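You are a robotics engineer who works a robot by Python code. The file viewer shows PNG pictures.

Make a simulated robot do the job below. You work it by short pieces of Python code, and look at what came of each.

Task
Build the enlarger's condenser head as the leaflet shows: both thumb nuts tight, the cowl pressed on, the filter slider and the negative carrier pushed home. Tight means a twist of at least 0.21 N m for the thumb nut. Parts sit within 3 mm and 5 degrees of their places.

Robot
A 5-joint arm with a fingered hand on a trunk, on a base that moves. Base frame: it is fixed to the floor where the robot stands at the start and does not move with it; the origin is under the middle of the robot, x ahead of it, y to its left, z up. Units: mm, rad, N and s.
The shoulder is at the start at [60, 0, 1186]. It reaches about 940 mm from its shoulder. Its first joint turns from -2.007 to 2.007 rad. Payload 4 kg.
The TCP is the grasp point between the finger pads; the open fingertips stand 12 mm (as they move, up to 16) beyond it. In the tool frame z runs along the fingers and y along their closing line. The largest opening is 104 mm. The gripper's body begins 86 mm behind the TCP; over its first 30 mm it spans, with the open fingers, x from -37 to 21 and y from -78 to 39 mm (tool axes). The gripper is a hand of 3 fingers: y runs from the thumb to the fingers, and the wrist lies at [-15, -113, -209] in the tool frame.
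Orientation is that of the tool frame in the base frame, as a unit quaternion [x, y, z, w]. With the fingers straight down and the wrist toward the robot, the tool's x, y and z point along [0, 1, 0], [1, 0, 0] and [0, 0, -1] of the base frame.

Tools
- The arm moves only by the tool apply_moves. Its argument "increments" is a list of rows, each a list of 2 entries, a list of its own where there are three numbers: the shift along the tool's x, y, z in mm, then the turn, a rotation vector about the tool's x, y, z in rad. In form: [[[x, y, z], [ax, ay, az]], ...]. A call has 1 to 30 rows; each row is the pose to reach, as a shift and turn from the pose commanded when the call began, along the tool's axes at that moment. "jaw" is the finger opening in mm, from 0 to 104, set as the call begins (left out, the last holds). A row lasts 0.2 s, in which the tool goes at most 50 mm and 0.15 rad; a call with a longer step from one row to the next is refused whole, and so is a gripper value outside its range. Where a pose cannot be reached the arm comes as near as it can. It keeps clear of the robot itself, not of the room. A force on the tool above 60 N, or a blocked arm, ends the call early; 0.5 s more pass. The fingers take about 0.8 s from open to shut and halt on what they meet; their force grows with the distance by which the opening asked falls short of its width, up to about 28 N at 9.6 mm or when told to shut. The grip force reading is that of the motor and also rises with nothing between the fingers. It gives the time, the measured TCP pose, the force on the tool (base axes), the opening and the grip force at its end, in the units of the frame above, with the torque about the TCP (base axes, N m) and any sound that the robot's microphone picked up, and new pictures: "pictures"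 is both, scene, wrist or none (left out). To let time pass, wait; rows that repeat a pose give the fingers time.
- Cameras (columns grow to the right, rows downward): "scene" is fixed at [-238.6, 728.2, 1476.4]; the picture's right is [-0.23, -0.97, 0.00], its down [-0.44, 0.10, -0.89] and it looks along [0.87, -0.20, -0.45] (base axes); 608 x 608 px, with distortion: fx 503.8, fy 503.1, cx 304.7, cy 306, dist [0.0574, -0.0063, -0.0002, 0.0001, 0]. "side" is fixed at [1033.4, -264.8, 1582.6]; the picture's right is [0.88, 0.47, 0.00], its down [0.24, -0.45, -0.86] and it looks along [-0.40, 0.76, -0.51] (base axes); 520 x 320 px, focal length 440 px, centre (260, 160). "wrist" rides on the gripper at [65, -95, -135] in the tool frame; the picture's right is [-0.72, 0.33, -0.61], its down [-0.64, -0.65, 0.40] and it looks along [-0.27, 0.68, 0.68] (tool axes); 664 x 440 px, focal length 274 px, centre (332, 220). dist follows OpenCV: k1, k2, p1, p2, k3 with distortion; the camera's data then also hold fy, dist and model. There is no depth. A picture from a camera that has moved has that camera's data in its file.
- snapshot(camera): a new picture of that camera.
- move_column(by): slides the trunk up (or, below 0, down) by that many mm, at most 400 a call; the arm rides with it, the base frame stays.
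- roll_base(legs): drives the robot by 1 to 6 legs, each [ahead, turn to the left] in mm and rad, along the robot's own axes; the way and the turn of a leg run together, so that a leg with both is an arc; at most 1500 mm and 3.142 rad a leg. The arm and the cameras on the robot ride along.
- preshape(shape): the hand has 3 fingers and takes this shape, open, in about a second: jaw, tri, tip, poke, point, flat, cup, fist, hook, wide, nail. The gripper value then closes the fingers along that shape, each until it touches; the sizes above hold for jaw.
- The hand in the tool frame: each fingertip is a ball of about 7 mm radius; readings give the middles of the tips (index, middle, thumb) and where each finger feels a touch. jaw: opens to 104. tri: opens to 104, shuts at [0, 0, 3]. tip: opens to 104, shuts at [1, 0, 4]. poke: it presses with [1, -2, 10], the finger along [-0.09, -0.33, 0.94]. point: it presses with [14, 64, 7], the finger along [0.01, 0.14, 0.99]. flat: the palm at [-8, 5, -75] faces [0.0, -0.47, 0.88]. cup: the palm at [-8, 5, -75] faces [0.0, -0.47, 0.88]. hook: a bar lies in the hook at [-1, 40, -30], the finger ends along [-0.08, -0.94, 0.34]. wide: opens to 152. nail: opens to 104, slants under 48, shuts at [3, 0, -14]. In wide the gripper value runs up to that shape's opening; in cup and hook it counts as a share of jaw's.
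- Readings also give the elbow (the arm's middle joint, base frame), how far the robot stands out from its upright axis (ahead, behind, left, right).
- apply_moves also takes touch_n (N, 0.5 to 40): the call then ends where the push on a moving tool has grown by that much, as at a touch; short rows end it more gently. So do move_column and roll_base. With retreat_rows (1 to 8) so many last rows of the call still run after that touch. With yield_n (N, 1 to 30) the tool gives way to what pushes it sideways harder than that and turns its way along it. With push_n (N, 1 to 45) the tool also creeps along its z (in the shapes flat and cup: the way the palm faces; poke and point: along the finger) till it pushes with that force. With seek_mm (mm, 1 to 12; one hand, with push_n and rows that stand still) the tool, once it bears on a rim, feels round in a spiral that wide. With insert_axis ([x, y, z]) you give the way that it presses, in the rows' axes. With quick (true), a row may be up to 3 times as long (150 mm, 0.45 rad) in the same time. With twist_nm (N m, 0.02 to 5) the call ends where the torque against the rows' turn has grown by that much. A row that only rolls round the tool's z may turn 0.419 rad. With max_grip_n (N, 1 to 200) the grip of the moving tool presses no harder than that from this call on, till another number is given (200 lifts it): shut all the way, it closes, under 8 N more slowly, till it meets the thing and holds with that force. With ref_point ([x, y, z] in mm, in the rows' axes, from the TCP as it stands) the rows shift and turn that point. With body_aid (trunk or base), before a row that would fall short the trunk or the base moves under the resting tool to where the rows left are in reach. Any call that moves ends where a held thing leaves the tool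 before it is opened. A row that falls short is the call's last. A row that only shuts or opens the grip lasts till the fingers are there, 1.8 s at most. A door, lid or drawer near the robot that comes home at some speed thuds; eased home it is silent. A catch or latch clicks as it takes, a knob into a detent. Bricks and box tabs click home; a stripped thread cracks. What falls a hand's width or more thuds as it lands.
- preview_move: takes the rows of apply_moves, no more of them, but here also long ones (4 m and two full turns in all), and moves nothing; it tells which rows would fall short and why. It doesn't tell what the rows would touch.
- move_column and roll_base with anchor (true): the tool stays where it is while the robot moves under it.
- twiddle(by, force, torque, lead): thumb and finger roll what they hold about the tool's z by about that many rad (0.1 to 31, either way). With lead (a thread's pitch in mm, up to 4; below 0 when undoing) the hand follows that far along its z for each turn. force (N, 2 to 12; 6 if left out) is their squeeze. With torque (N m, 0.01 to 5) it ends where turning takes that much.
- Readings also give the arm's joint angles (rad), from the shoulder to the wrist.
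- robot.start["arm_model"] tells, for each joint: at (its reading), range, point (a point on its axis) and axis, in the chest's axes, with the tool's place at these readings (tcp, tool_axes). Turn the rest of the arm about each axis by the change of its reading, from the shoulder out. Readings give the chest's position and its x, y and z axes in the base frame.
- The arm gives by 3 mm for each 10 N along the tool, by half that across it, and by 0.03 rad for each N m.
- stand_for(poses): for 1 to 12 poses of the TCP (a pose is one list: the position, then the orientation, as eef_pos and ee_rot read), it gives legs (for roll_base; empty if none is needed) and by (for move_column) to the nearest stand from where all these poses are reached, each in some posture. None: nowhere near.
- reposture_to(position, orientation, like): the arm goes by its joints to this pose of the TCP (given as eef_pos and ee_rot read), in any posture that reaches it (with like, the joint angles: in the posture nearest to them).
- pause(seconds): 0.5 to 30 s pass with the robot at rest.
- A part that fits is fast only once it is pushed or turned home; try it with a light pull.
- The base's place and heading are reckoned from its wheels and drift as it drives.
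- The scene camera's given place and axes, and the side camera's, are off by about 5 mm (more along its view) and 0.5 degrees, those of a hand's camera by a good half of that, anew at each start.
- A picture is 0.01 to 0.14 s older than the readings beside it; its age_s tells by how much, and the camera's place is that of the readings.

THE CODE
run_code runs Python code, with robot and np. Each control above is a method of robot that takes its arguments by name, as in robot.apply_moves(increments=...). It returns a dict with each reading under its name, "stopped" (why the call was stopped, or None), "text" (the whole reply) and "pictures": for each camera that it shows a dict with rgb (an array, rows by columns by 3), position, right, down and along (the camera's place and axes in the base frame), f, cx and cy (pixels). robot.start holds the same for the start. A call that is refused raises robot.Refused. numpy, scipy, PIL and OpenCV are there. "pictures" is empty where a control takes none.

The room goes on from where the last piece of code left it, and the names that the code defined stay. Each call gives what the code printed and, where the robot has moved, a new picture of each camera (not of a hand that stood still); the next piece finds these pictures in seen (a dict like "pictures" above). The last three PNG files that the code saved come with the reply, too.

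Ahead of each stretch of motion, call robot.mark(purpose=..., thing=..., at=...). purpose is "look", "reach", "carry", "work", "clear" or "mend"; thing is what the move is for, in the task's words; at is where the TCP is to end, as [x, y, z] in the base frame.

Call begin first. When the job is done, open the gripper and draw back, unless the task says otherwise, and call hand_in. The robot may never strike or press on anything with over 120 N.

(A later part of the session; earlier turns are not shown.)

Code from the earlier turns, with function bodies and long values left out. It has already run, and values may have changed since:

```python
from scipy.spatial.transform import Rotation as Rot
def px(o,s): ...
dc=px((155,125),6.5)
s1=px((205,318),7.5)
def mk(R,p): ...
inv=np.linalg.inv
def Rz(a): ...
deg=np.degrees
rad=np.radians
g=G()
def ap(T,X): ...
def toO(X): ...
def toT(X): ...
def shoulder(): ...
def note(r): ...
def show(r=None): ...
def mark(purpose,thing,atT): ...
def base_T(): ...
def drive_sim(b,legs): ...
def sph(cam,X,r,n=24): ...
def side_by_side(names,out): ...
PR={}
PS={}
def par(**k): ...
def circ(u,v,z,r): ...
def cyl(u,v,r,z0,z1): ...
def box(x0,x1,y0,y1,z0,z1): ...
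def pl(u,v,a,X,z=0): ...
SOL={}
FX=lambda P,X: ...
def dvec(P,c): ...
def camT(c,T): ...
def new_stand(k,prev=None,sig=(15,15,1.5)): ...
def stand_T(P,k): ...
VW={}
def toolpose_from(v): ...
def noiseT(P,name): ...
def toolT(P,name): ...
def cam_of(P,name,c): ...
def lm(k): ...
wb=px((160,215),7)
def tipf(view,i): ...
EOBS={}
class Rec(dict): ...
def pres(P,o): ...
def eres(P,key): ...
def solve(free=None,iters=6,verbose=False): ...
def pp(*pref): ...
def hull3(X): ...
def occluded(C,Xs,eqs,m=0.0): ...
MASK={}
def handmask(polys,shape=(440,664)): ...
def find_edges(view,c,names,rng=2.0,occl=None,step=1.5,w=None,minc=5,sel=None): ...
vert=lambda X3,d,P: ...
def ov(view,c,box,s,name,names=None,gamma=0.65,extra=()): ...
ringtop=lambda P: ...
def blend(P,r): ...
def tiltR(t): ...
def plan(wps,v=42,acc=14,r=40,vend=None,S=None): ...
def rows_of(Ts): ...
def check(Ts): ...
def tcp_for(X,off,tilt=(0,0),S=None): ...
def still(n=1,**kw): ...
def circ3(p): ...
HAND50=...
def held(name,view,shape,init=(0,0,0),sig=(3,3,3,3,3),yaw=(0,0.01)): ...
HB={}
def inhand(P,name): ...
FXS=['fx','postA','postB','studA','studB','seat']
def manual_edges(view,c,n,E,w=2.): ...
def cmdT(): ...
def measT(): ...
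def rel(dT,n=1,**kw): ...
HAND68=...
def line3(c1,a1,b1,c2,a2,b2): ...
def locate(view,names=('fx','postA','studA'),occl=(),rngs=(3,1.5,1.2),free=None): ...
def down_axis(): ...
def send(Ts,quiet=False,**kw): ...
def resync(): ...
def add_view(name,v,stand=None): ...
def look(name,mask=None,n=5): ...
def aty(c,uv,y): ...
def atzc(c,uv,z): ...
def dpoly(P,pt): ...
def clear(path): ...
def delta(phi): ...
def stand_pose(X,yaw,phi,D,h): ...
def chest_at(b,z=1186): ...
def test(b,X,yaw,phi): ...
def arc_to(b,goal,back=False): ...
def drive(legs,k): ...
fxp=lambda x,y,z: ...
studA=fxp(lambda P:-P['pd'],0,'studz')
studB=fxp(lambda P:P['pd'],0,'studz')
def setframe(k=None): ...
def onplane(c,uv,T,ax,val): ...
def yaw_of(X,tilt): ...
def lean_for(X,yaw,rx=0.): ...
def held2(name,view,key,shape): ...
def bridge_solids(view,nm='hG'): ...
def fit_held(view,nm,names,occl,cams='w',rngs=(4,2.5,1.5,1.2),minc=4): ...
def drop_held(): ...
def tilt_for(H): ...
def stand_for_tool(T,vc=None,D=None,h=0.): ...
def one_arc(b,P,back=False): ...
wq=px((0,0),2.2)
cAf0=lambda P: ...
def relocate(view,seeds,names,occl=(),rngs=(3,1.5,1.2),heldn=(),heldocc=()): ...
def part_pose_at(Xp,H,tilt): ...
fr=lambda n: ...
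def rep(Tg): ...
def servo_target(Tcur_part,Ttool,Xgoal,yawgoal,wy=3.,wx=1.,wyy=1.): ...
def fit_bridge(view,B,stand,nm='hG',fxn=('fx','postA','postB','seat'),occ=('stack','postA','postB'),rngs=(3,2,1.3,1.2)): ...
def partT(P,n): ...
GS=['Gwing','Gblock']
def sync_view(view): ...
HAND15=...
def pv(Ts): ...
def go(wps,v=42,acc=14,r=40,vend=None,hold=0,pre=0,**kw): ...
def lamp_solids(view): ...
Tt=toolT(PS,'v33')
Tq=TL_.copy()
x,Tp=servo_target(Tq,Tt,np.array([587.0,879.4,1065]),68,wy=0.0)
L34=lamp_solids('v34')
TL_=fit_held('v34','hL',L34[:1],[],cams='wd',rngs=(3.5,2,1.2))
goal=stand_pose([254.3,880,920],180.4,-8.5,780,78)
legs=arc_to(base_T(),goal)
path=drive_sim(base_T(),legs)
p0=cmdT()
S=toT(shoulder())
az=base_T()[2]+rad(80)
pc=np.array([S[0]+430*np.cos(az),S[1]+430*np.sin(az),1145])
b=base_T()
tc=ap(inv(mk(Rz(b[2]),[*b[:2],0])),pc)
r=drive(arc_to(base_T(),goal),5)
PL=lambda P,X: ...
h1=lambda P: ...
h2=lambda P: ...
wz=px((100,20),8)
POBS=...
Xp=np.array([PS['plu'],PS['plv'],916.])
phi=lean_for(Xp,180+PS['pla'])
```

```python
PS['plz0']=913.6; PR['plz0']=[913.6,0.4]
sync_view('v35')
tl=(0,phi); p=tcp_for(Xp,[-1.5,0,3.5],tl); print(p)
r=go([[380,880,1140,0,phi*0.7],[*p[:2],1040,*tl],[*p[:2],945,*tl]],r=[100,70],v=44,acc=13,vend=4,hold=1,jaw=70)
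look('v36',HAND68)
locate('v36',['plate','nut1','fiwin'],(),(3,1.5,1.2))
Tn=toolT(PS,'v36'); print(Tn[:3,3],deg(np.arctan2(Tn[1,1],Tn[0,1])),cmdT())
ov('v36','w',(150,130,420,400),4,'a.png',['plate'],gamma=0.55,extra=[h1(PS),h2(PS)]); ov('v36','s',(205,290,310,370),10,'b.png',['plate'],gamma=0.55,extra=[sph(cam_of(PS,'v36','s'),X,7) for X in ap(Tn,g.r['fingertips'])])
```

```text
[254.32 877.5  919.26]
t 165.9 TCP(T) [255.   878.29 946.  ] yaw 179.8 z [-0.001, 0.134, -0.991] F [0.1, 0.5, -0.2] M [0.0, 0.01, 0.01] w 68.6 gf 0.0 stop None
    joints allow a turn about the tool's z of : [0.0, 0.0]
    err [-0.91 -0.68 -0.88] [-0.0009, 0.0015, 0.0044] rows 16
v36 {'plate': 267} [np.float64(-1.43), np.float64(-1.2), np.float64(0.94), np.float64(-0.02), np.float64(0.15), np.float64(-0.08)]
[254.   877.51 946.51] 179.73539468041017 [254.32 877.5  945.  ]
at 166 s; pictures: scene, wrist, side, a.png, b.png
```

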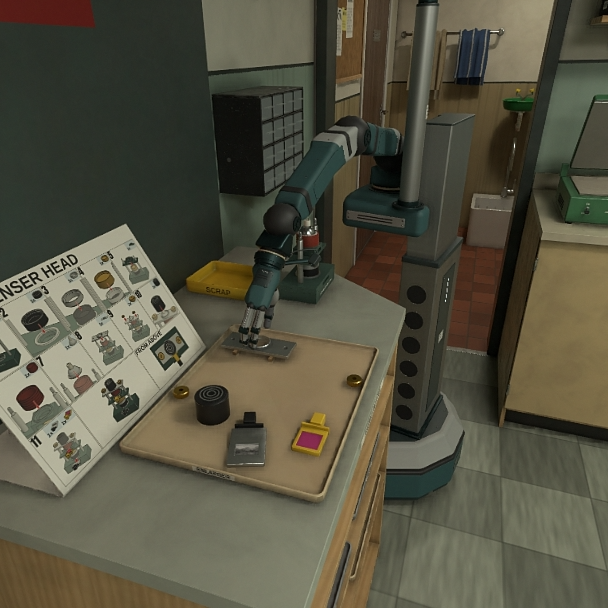

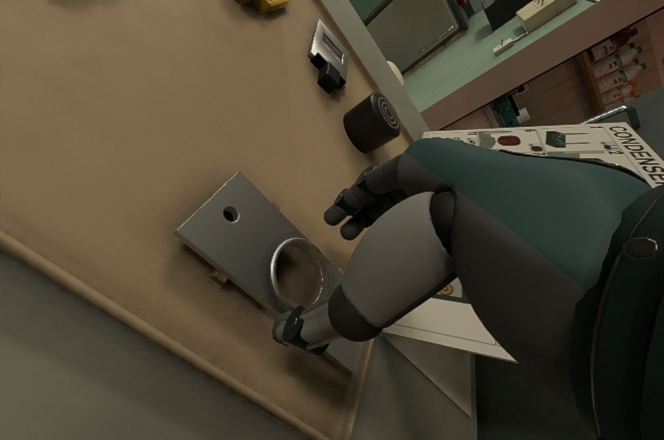

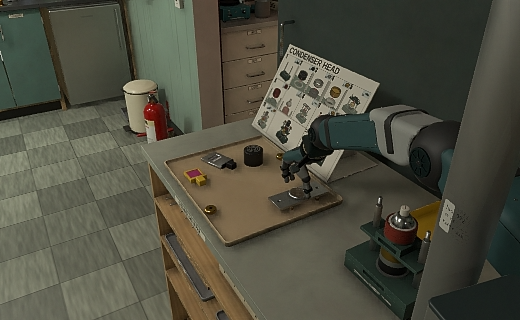

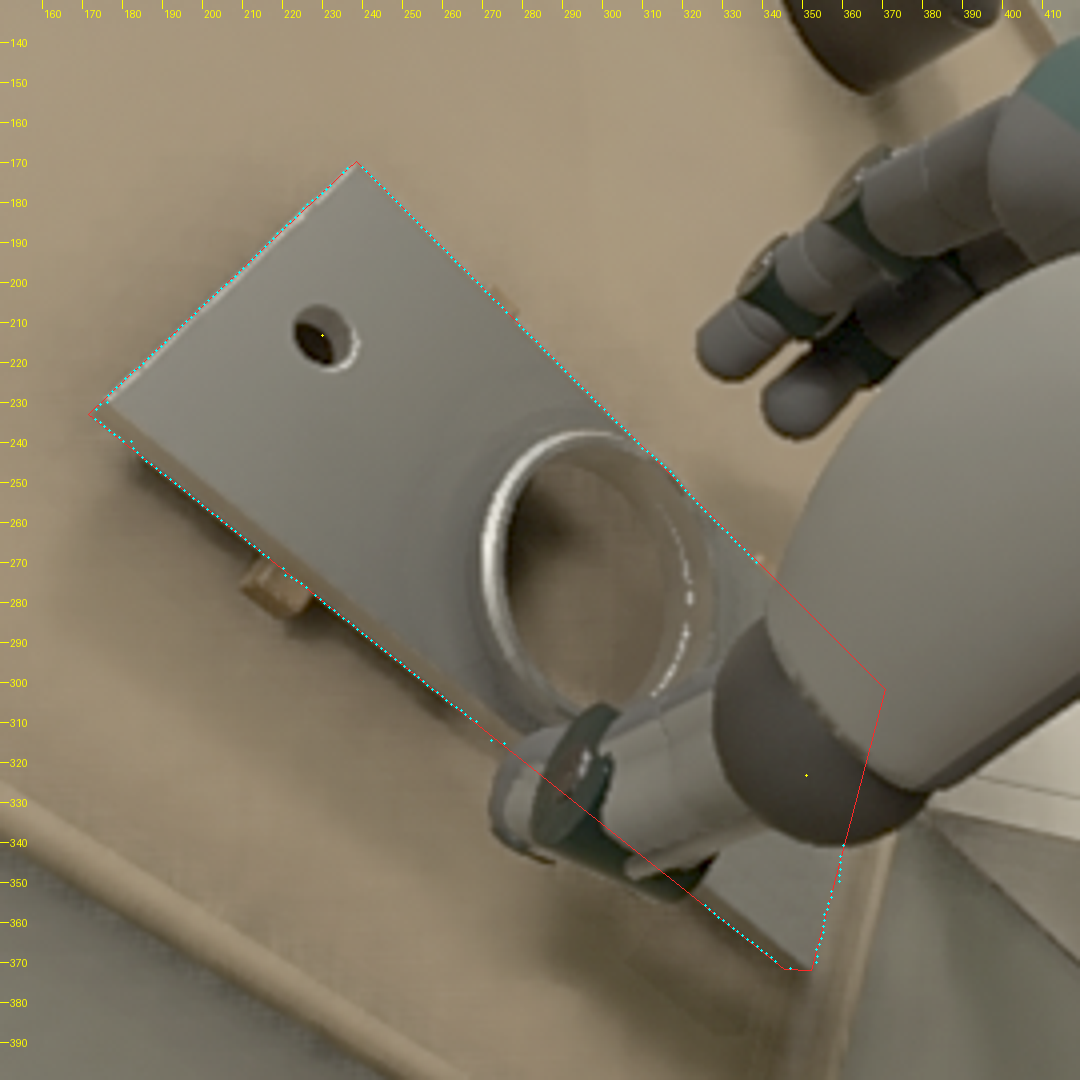

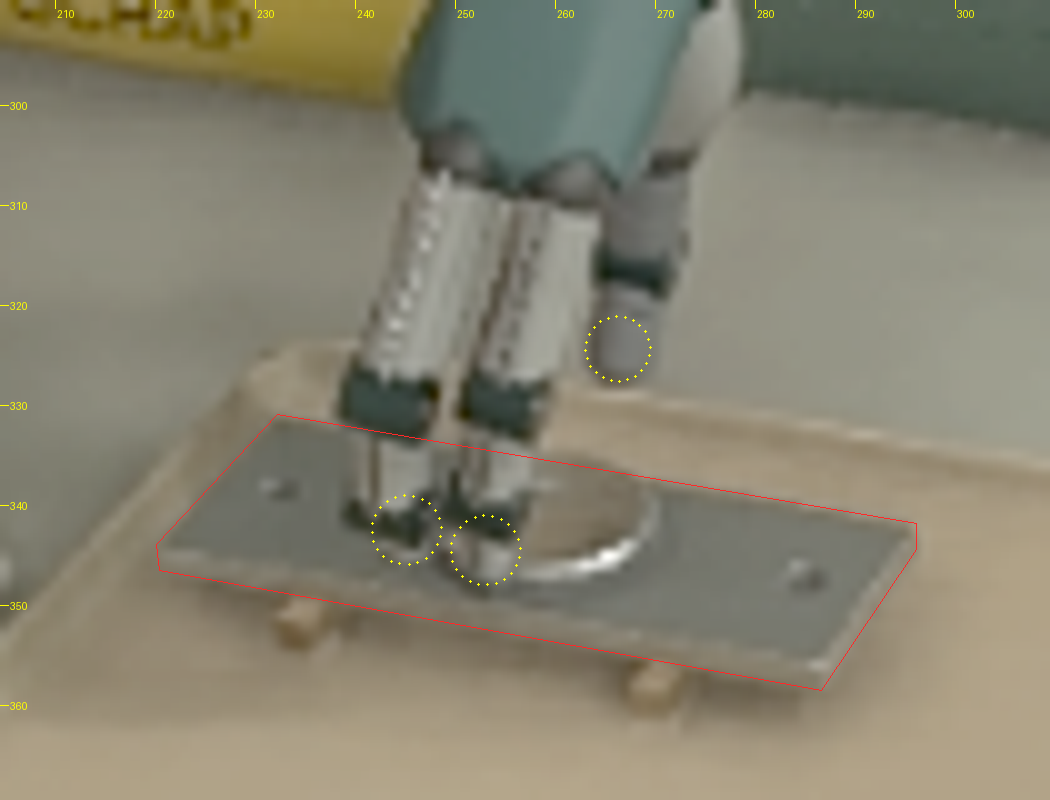

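```python
sync_view('v36'); g.cmd[2,3]-=0.6
p=tcp_for([PS['plu'],PS['plv'],916.4],[-1.5,0,3.5],tl)
r=go([p],acc=4,v=8,vend=2,hold=1,touch_n=3)
assert r['stopped'] is None
look('v37',HAND68,n=3); locate('v37',['plate'],(),(3,1.5,1.2))
Tn=toolT(PS,'v37'); tips=ap(Tn,r['fingertips']); print(tips, ap(g.T_TO@VW['v37']['T'],r['fingertips'])[:,2])
assert abs(tips[:,2].mean()-916.5)<1.3
r=still(1,jaw=0,max_grip_n=22); print(r['fingertips'])
look('v38',HAND50,n=4)
ov('v38','w',(150,130,420,400),4,'a.png',['plate'],gamma=0.55,extra=[h1(PS),h2(PS)]); ov('v38','s',(205,300,310,370),10,'b.png',['plate'],gamma=0.55)
```

```text
t 167.6 TCP(T) [254.59 877.81 920.3 ] yaw 179.8 z [-0.001, 0.134, -0.991] F [-0.2, -0.5, -0.8] M [-0.02, 0.02, -0.03] w 68.6 gf 0.1 stop None
    joints allow a turn about the tool's z of : [0.0, 0.0]
    err [-0.39 -0.26 -0.59] [-0.0008, 0.0015, 0.0049] rows 6
v37 {'plate': 267} [np.float64(-0.49), np.float64(-0.64), np.float64(0.68), np.float64(-0.01), np.float64(0.1), np.float64(-0.09)]
[[211.86 871.59 915.14]
 [210.34 888.31 917.68]
 [296.39 877.51 916.06]] [914.39 916.95 915.44]
t 169.1 TCP(T) [254.64 877.72 920.4 ] yaw 179.8 z [-0.001, 0.134, -0.991] F [-0.1, 0.6, -0.1] M [0.01, -0.04, 0.0] w 50.3 gf 22.1 stop None
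    mean force : [-0.15, 0.04, 0.14]
    touch : [[5.7, 28.8, 4.9], [-11.0, 29.8, 4.1], [0.5, -28.5, 3.4]]
    joints allow a turn about the tool's z of : [0.0, 0.0]
    err [-0.32 -0.31 -0.7 ] [-0.0008, 0.0015, 0.0049] rows 1
[[6.1, 33.2, 4.1], [-10.5, 33.9, 3.9], [-0.3, -34.5, 2.8]]
at 169 s; pictures: scene, wrist, side, a.png, b.png
```

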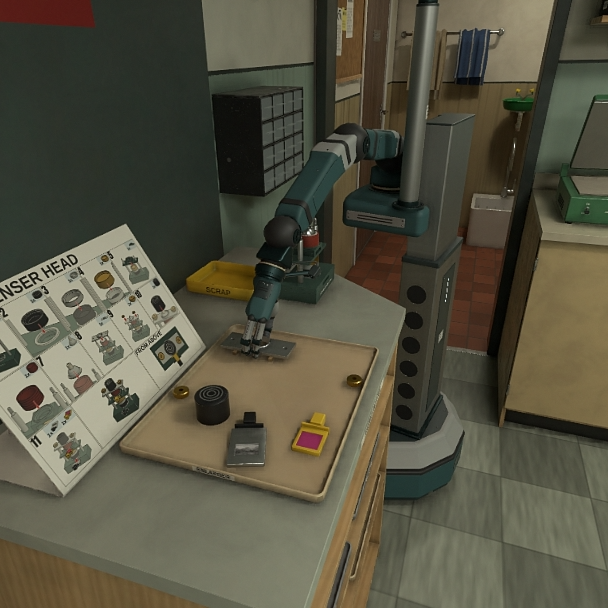

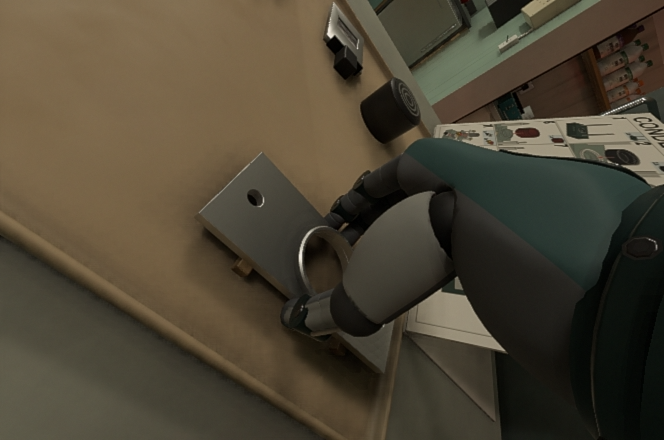

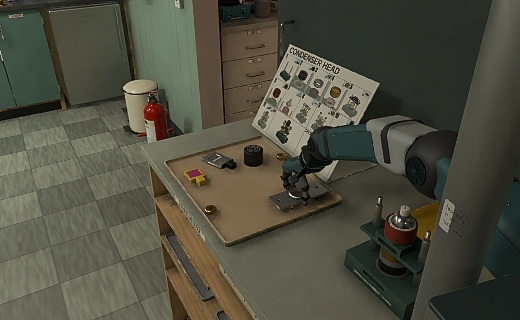

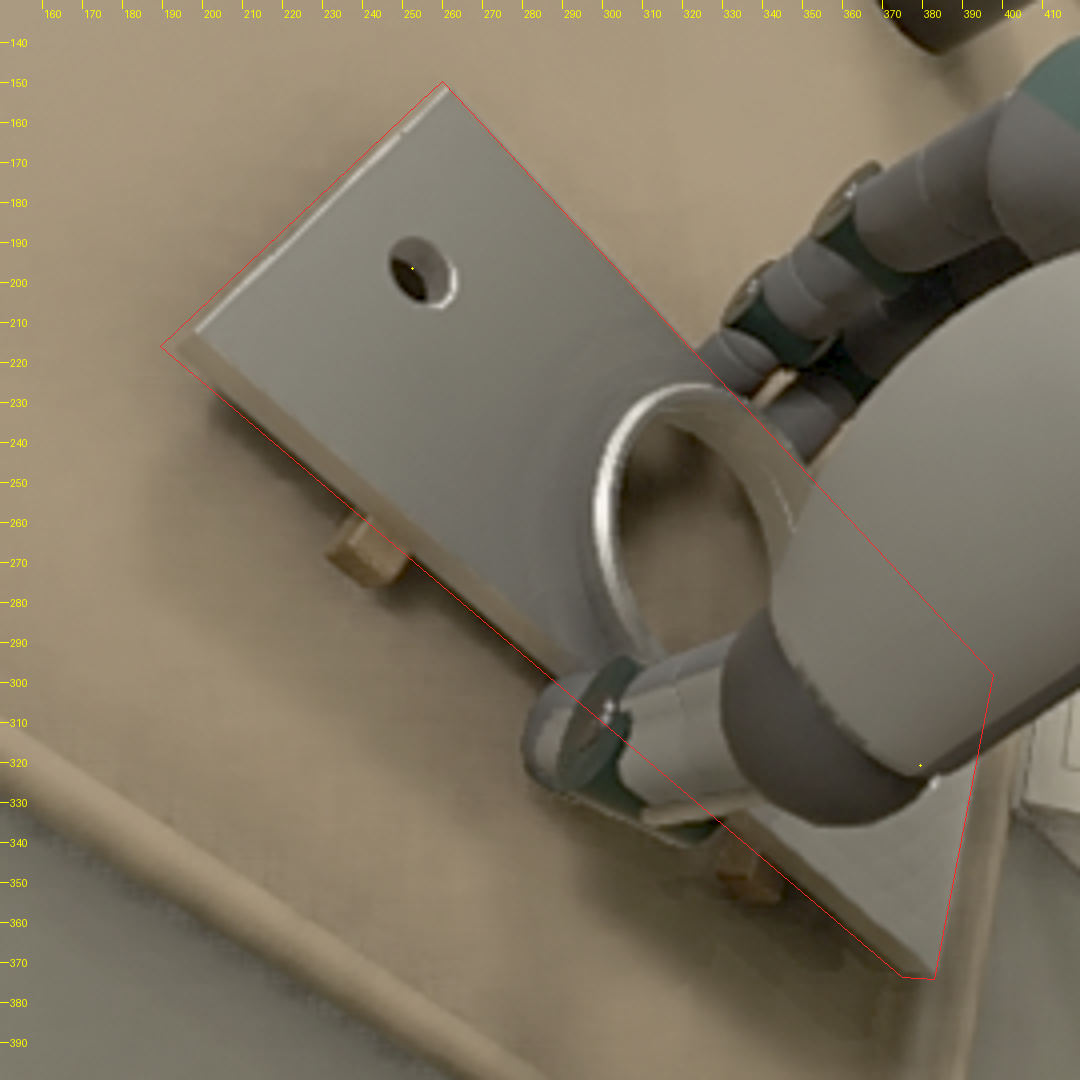

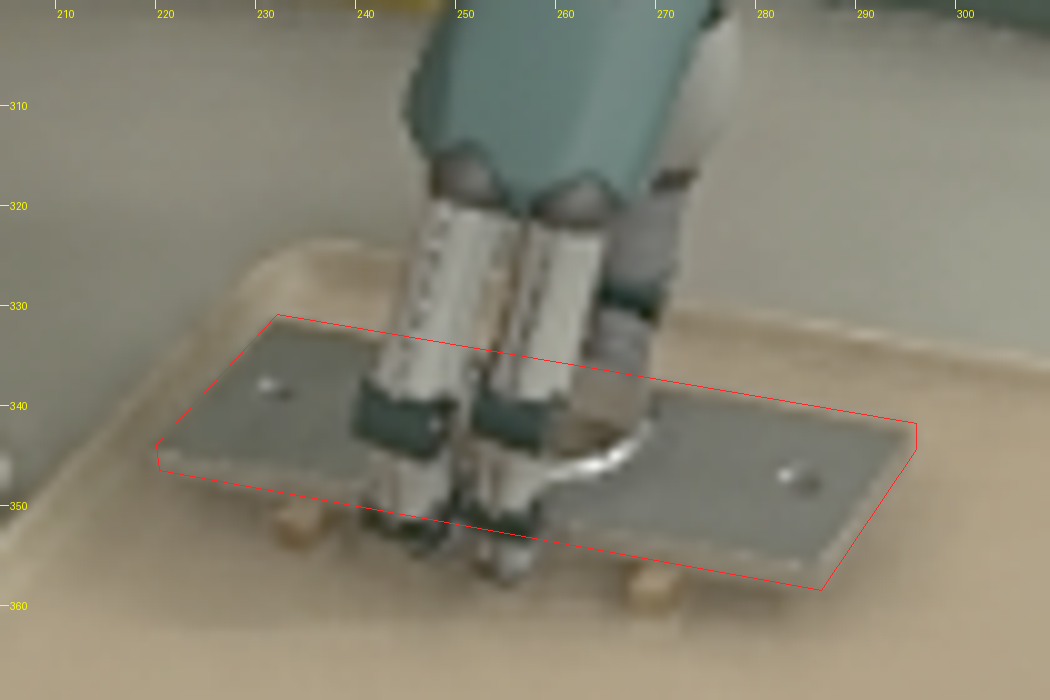

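```python
for k in list(EOBS):
    if k[2]=='plate': EOBS.pop(k)
Tpl=mk(Rz(rad(PS['pla'])),[PS['plu'],PS['plv'],PS['plz0']]); H0=inv(toolT(PS,'v37'))@Tpl
p0=cmdT(); S=toT(shoulder()); az=base_T()[2]+rad(95); pc=np.array([S[0]+460*np.cos(az),S[1]+460*np.sin(az),1135]); print(pc)
mark('carry','top plate',[587,879.6,1066])
r=go([[*p0[:2],1010],[370,850,1135],pc],r=[45,90],v=38,acc=7,vend=5); print(r['fingertips'])
look('v39',HAND50)
HB['hP']=H0[:3,:3]; par(hPx=(H0[0,3],2),hPy=(H0[1,3],2),hPz=(H0[2,3],2),hPrx=(0,3),hPry=(0,3),hPrz=(0,3))
def plate_solids(view,nm='hP'):
    return [held2(nm,view,'pwing',lambda P:box(-29,29,-75,75,0,6.3)),
      held2(nm,view,'brh1',lambda P:circ(0,-P['pd'],6.3,4.9)),
      held2(nm,view,'brh2',lambda P:circ(0,P['pd'],6.3,4.9)),
      held2(nm,view,'pcollar',lambda P:cyl(0,0,25,6.3,12))]
B39=plate_solids('v39')
Tg=fit_held('v39','hP',B39[:2],B39)
ov('v39','w',(170,135,410,385),4,'a.png',B39,gamma=0.5); ov('v39','s',(285,185,380,240),12,'b.png',B39,gamma=0.5)
```

```text
[ 563.96  800.74 1135.  ]
t 173.0 TCP(T) [ 563.47  802.41 1136.1 ] yaw -177.5 z [-0.002, 0.133, -0.991] F [0.1, 0.1, -1.0] M [-0.05, -0.03, -0.01] w 48.9 gf 22.6 stop None
    touch : [[6.2, 29.3, 3.4], [-11.0, 29.7, 3.6], [0.8, -29.3, 3.6]]
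    joints allow a turn about the tool's z of : [0.0, 0.0]
    err [-1.82  0.41 -0.86] [0.004, 0.0025, 0.0042] rows 17
[[6.1, 33.2, 4.1], [-10.4, 33.3, 4.5], [1.5, -34.3, 4.1]]
hPx=-1.95(0.04)  hPy=1.01(0.15)  hPz=7.50(0.17)  hPrx=-0.01(0.16)  hPry=0.25(0.22)  hPrz=-0.99(0.10)
[[1.0, -0.03, -0.001, 562.556], [0.03, 1.0, -0.001, 804.917], [0.001, 0.001, 1.0, 1128.666], [0.0, 0.0, 0.0, 1.0]]
at 173 s; pictures: scene, wrist, side, a.png, b.png
```

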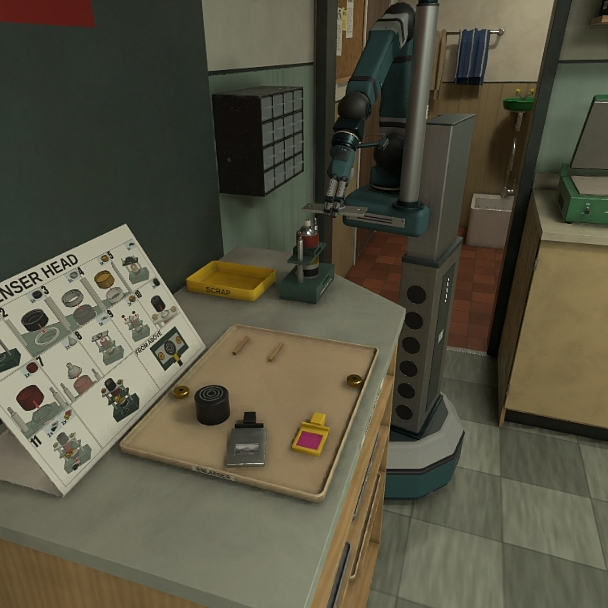

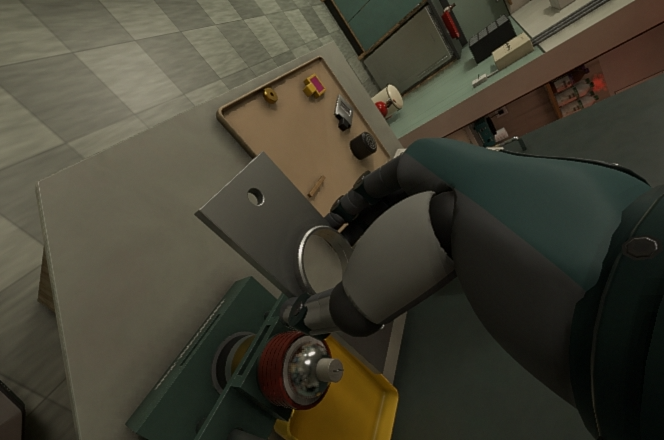

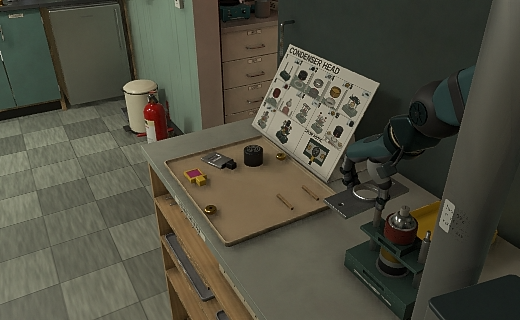

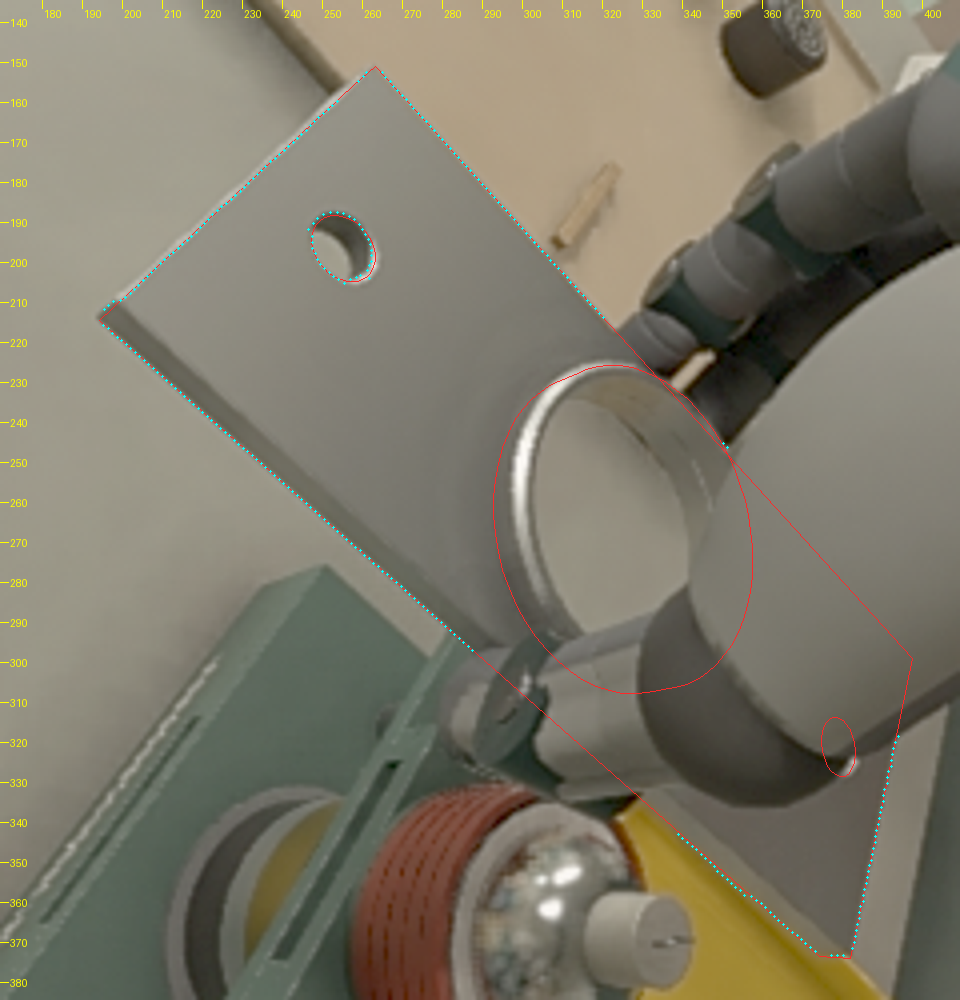

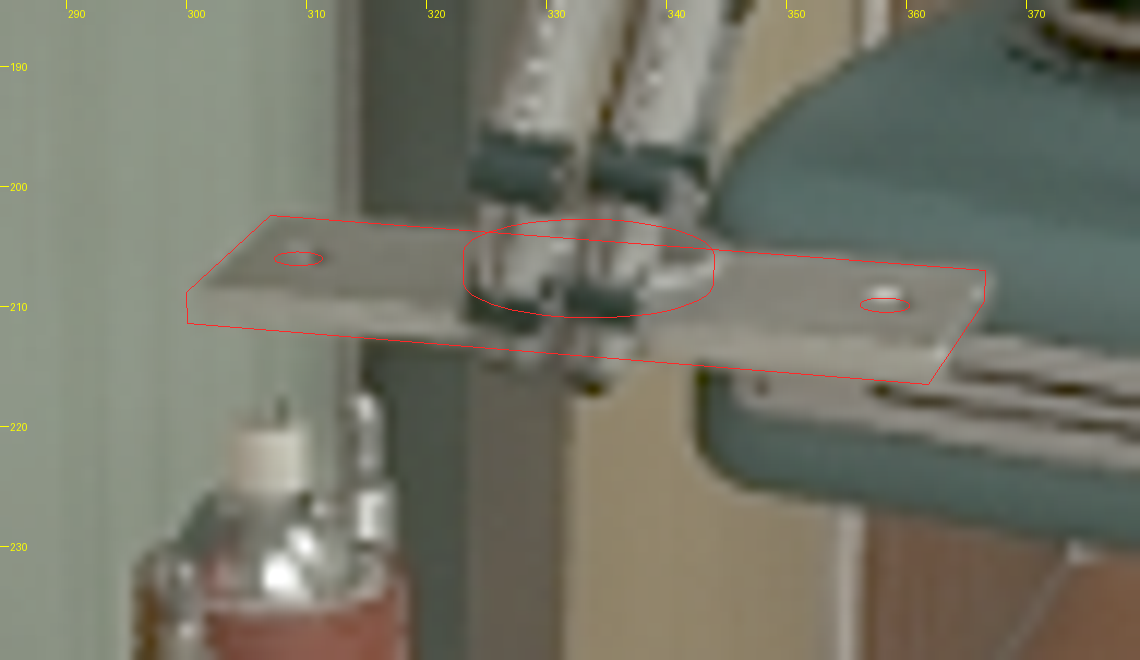

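```python
import inspect
H=inhand(PS,'hP'); print(np.round(H,3)); Tgoal=mk(Rz(rad(-90+PS['fxa'])),[PS['fxu'],PS['fxv'],1059])@inv(H)
print(np.round(Tgoal,3)); print(base_T(), g.tilt, tilt_for(H))
```

```text
[[ 0.01 -0.99 -0.13 -1.95]
 [-1.   -0.01  0.    1.01]
 [-0.    0.13 -0.99  7.5 ]
 [ 0.    0.    0.    1.  ]]
[[  -0.99   -0.01    0.13  584.43]
 [  -0.01    1.      0.    878.58]
 [  -0.13    0.     -0.99 1066.18]
 [   0.      0.      0.      1.  ]]
[1009.04  689.27    1.37] [ 0.   -0.14] [-0.   -0.13]
at 173 s; pictures: none, as the robot has not moved
```

```python
b=base_T()
for vc in (285,295):
  h=0.
  for i in range(20):
    goal=stand_for_tool(Tgoal,vc=vc,h=h); legs=one_arc(b,goal,True); h=b[2]+legs[0][1]
  path=drive_sim(b,legs); print(vc,goal[:2],deg(h),legs,clear(path), np.hypot(*(Tgoal[:2,3]-goal[:2]-60*np.array([np.cos(h),np.sin(h)]))))
```

```text
285 [436.02 285.  ] -8.016431375085759 [[-772.4712306807139, -1.5086557383910515]] 325.60122347410737 608.4922501561985
295 [437.61 295.  ] -9.2141604150247 [[-766.8434985409831, -1.5295600536847367]] 316.73100985694015 599.6219129950808
at 173 s; pictures: none, as the robot has not moved
```

```python
h=0.
for i in range(20):
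    goal=stand_for_tool(Tgoal,vc=285,h=h); legs=one_arc(b,goal,True); h=b[2]+legs[0][1]
mark('carry','top plate',Tgoal[:3,3])
r=drive(legs,6)
v=look('v40',HAND50 if 'HAND50' in globals() else None)
print(g.r['gripper_width'])
ov('v40','w',(0,0,664,440),2.0,'/tmp/a.png',['fx','postA','postB','studA','studB','R','Gwing','Gblock'])
ov('v40','d',(120,40,400,260),4,'/tmp/b.png',['fx','postA','postB','studA','studB','R'])
```

```text
t 177.7 TCP(T) [ 514.12  738.06 1136.5 ] yaw 98.0 z [0.132, 0.016, -0.991] F [-0.5, 0.3, -1.3] M [0.0, 0.04, 0.01] w 48.4 gf 22.7 stop None
    touch : [[6.1, 29.0, 3.7], [-11.4, 29.8, 3.8], [0.1, -30.0, 3.3]]
    cut short : leg 1
base [443.8  286.05] -6.060507515896179 [286.0, 286.0, 528.0, 326.0]
48.4
at 178 s; pictures: scene, wrist, side, a.png, b.png
```

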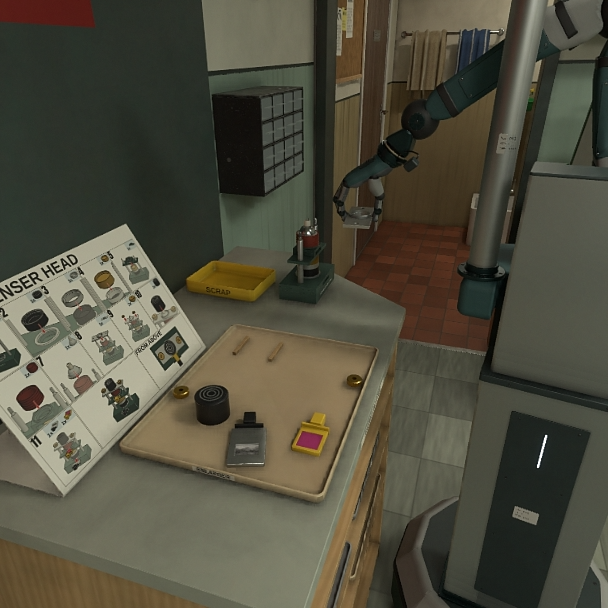

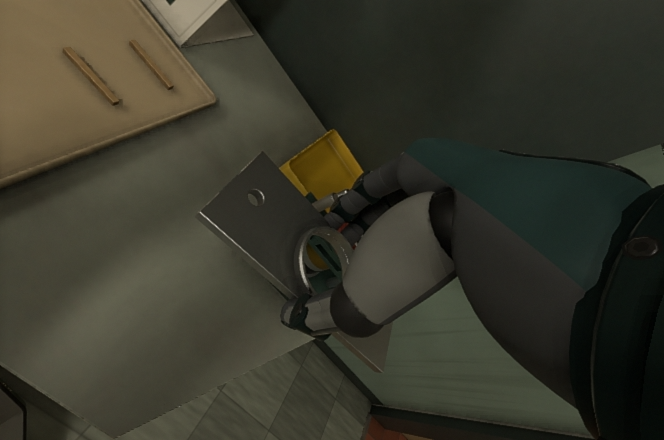

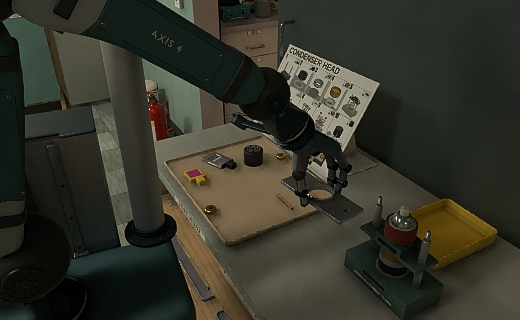

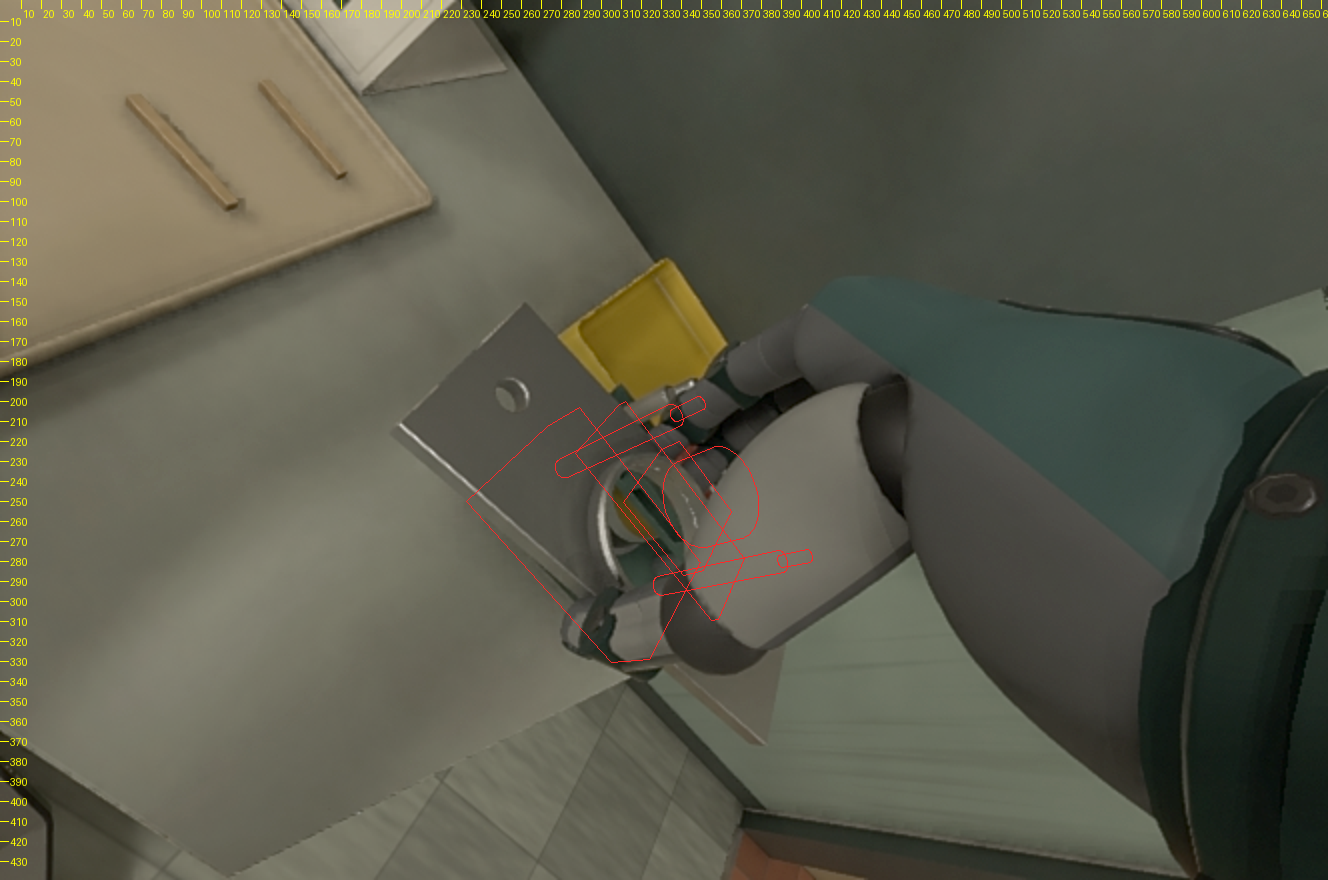

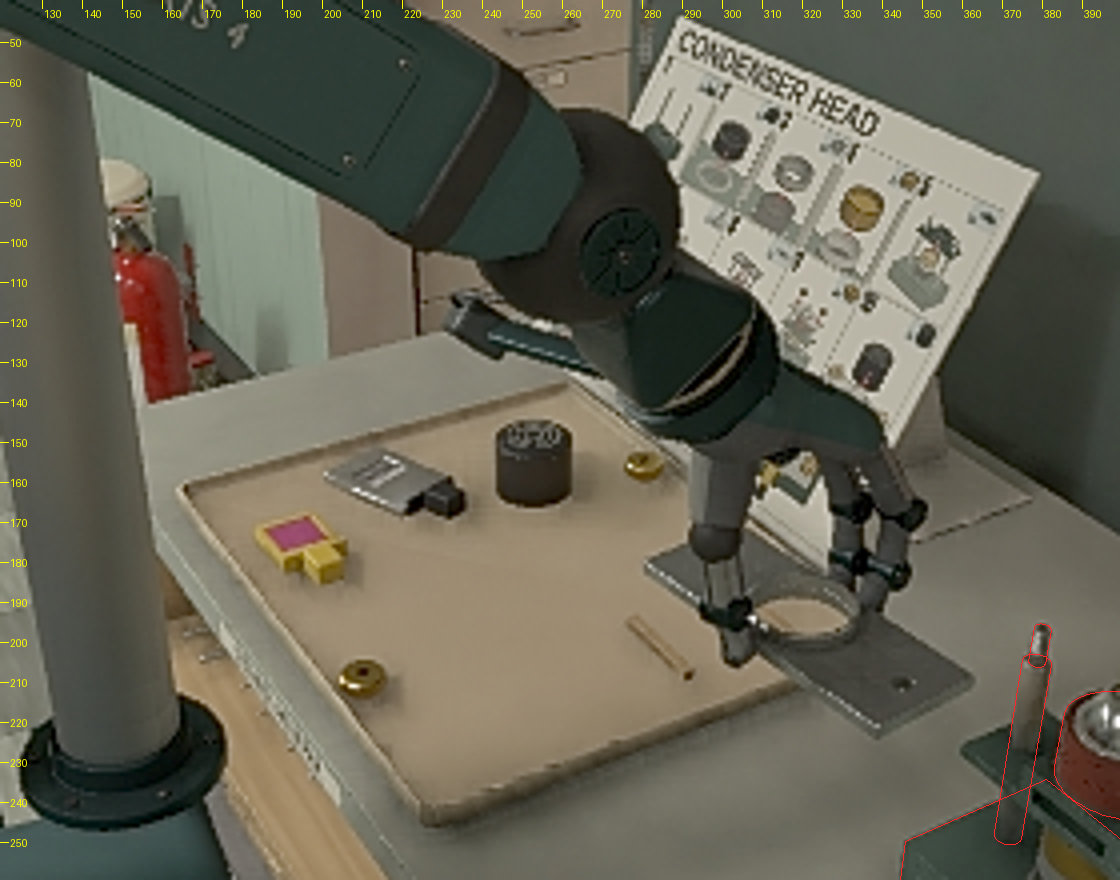

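```python
print([ (k[:-2],np.round([PS[k],PS[k[:-1]+'y'],PS[k[:-1]+'z']],1).tolist()) for k in PS if k.endswith('_x')])
print(list(k for k in SOL if '@' not in k))
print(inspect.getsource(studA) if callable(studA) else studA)
ov('v40','w',(280,150,400,250),9,'/tmp/a.png',['postA','studA','R'])
B=plate_solids('v40')
ov('v40','d',(260,150,400,240),8,'/tmp/b.png',B)
ov('v40','s',(320,180,400,250),12,'/tmp/c.png',B)
```

```text
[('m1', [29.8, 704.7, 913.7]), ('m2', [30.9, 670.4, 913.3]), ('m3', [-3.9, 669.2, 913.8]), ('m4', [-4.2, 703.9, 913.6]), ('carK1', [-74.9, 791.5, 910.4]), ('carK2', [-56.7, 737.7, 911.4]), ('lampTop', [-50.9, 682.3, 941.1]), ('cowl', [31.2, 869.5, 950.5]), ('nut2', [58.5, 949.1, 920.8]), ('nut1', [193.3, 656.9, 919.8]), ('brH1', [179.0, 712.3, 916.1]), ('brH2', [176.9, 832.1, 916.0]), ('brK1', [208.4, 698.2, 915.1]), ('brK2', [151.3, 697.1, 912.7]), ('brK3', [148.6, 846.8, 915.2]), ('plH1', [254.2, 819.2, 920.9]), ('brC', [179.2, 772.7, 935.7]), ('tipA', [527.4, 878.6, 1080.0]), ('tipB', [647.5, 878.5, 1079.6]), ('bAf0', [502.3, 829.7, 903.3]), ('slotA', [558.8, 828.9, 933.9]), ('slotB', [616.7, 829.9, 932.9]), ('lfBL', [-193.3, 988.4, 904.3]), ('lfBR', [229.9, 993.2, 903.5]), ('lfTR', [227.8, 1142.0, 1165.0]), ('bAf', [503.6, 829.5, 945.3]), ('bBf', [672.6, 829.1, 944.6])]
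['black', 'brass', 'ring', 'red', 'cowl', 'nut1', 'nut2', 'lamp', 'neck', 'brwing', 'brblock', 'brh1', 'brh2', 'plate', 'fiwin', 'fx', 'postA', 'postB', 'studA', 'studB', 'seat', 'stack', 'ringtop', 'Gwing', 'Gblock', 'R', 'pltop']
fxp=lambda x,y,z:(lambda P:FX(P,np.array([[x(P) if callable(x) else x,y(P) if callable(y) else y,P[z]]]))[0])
at 178 s; pictures: a.png, b.png, c.png
```

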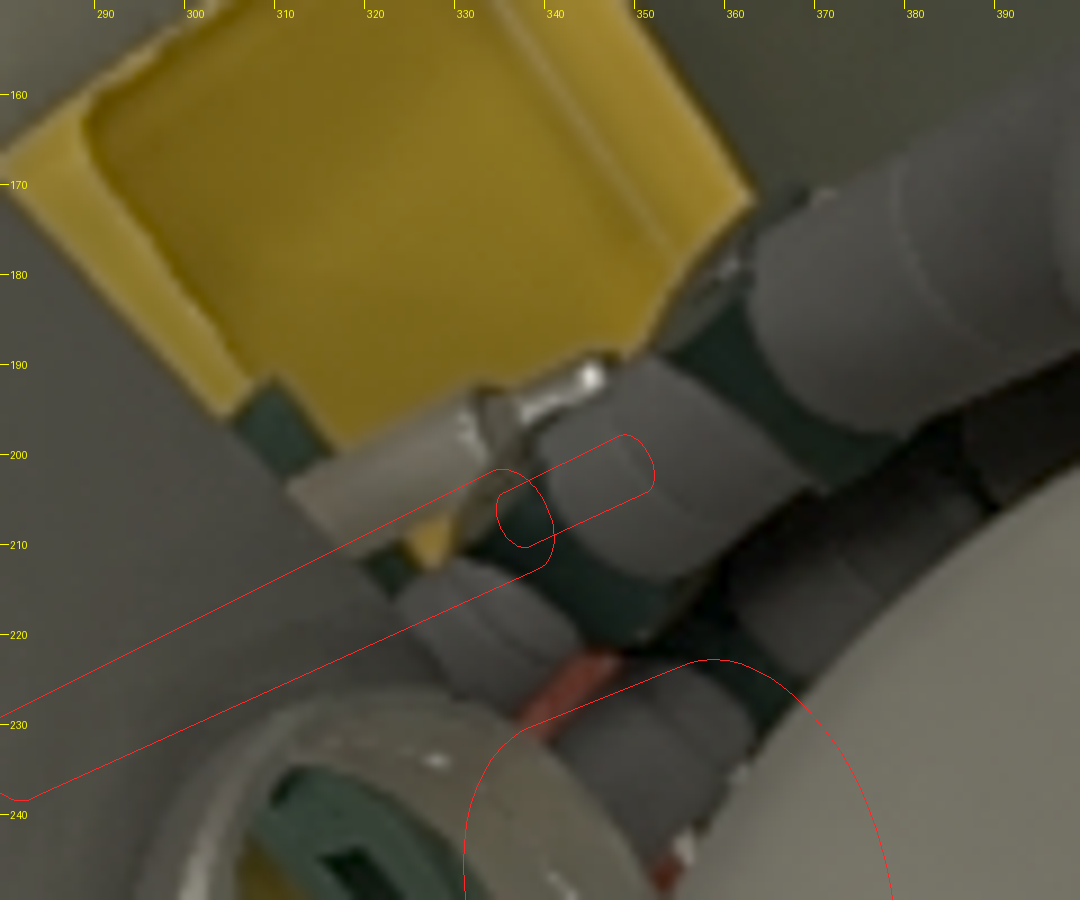

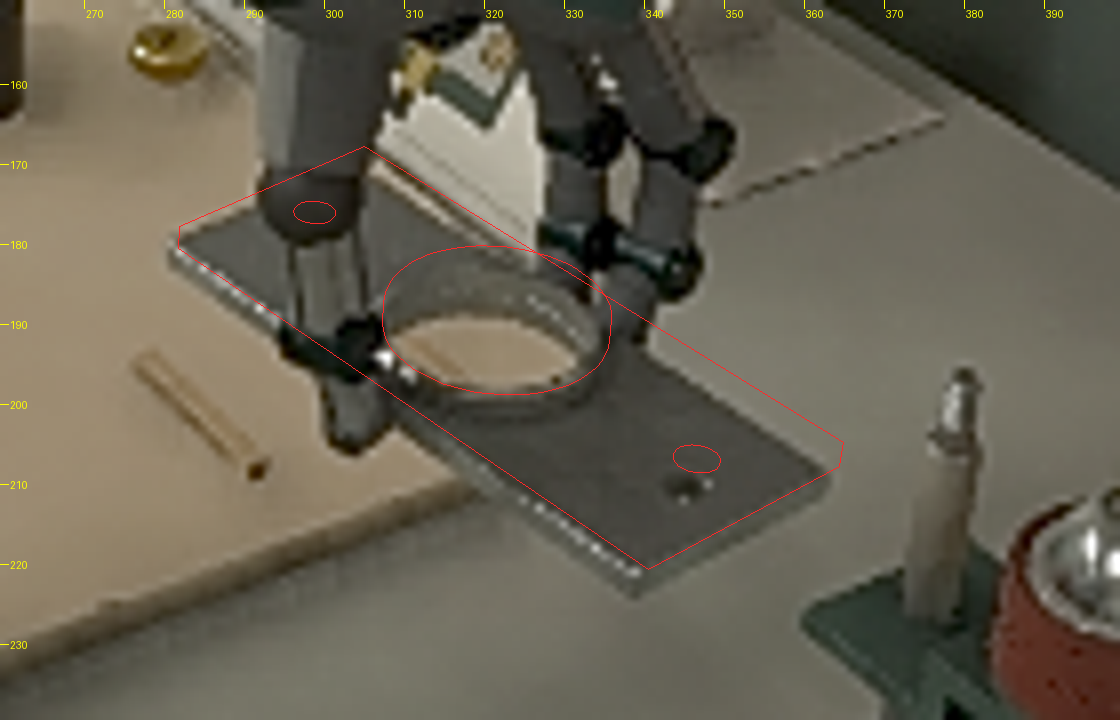

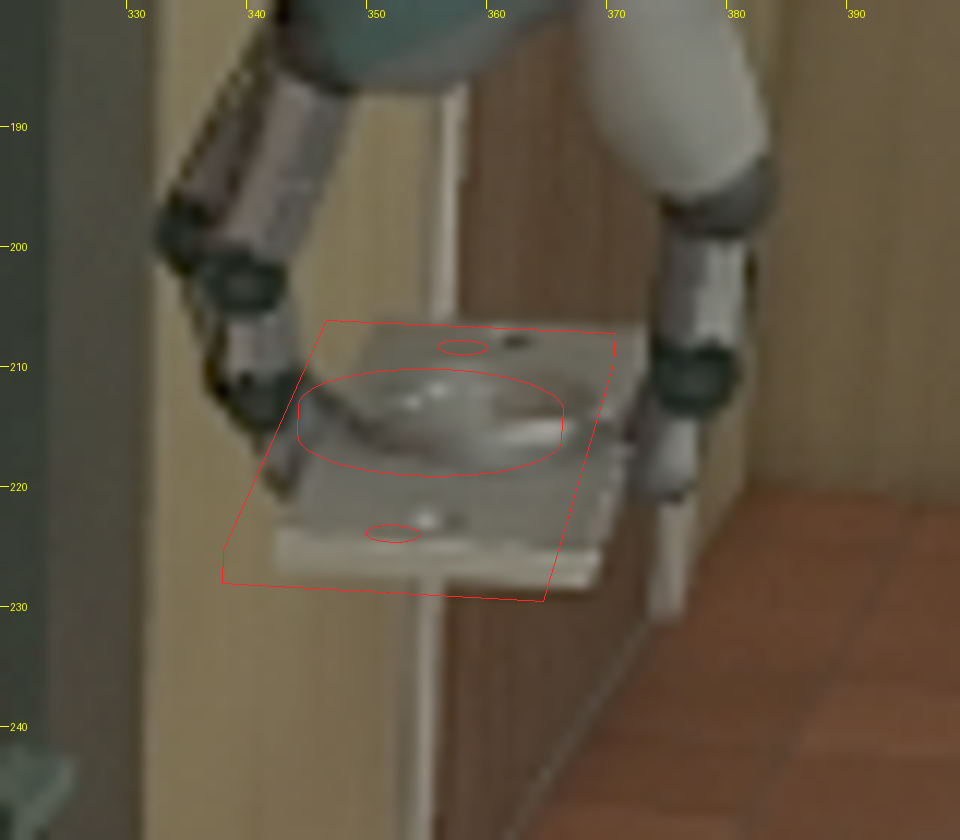

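```python
hp=lambda view,x,y,z:(lambda P:ap(toolT(P,view)@inhand(P,'hP'),[x,y,z]))
pd_=px((260,150),8); ps_=px((320,180),12); pw_=px((280,150),9)
seeds=[(studA,pw_(600,378)),(hp('v40',29,-75,6.3),pd_(165,245),'d'),(hp('v40',29,75,6.3),pd_(633,572),'d'),(hp('v40',-29,75,6.3),pd_(830,472),'d'),
       (hp('v40',-29,-75,6.3),ps_(272,525),'s'),(hp('v40',29,-75,6.3),ps_(598,548),'s'),(lm('lfBR'),px((0,0),2.0)(363,92))]
relocate('v40',seeds,['postA','studA'],occl=B,heldn=B[:1],heldocc=B,rngs=(2,1.5,1.2))
ov('v40','w',(180,120,420,380),4,'/tmp/a.png',['postA','studA','R']+B)
ov('v40','d',(260,150,400,240),8,'/tmp/b.png',B)
ov('v40','s',(320,180,400,250),12,'/tmp/c.png',B)
show()
```

```text
seed res [ 1.  -1.3  0.8  0.1  0.   0.8  0.5  0.5 -0.6  1.3 -1.1  1.1  0.3  0.9 -1.5]
{'postA': 13}
o6u=15.48(1.62)  o6v=-16.71(0.63)  o6a=-2.90(0.18)
base [440.41 279.67] -7.35 clear 332
t 177.7 TCP(T) [ 520.85  730.   1136.5 ] yaw 96.7 z [0.132, 0.013, -0.991] F [-0.5, 0.3, -1.3] M [0.0, 0.04, 0.01] w 48.4 gf 22.7 stop None
    touch : [[6.1, 29.0, 3.7], [-11.4, 29.8, 3.8], [0.1, -30.0, 3.3]]
    cut short : leg 1
at 178 s; pictures: a.png, b.png, c.png
```

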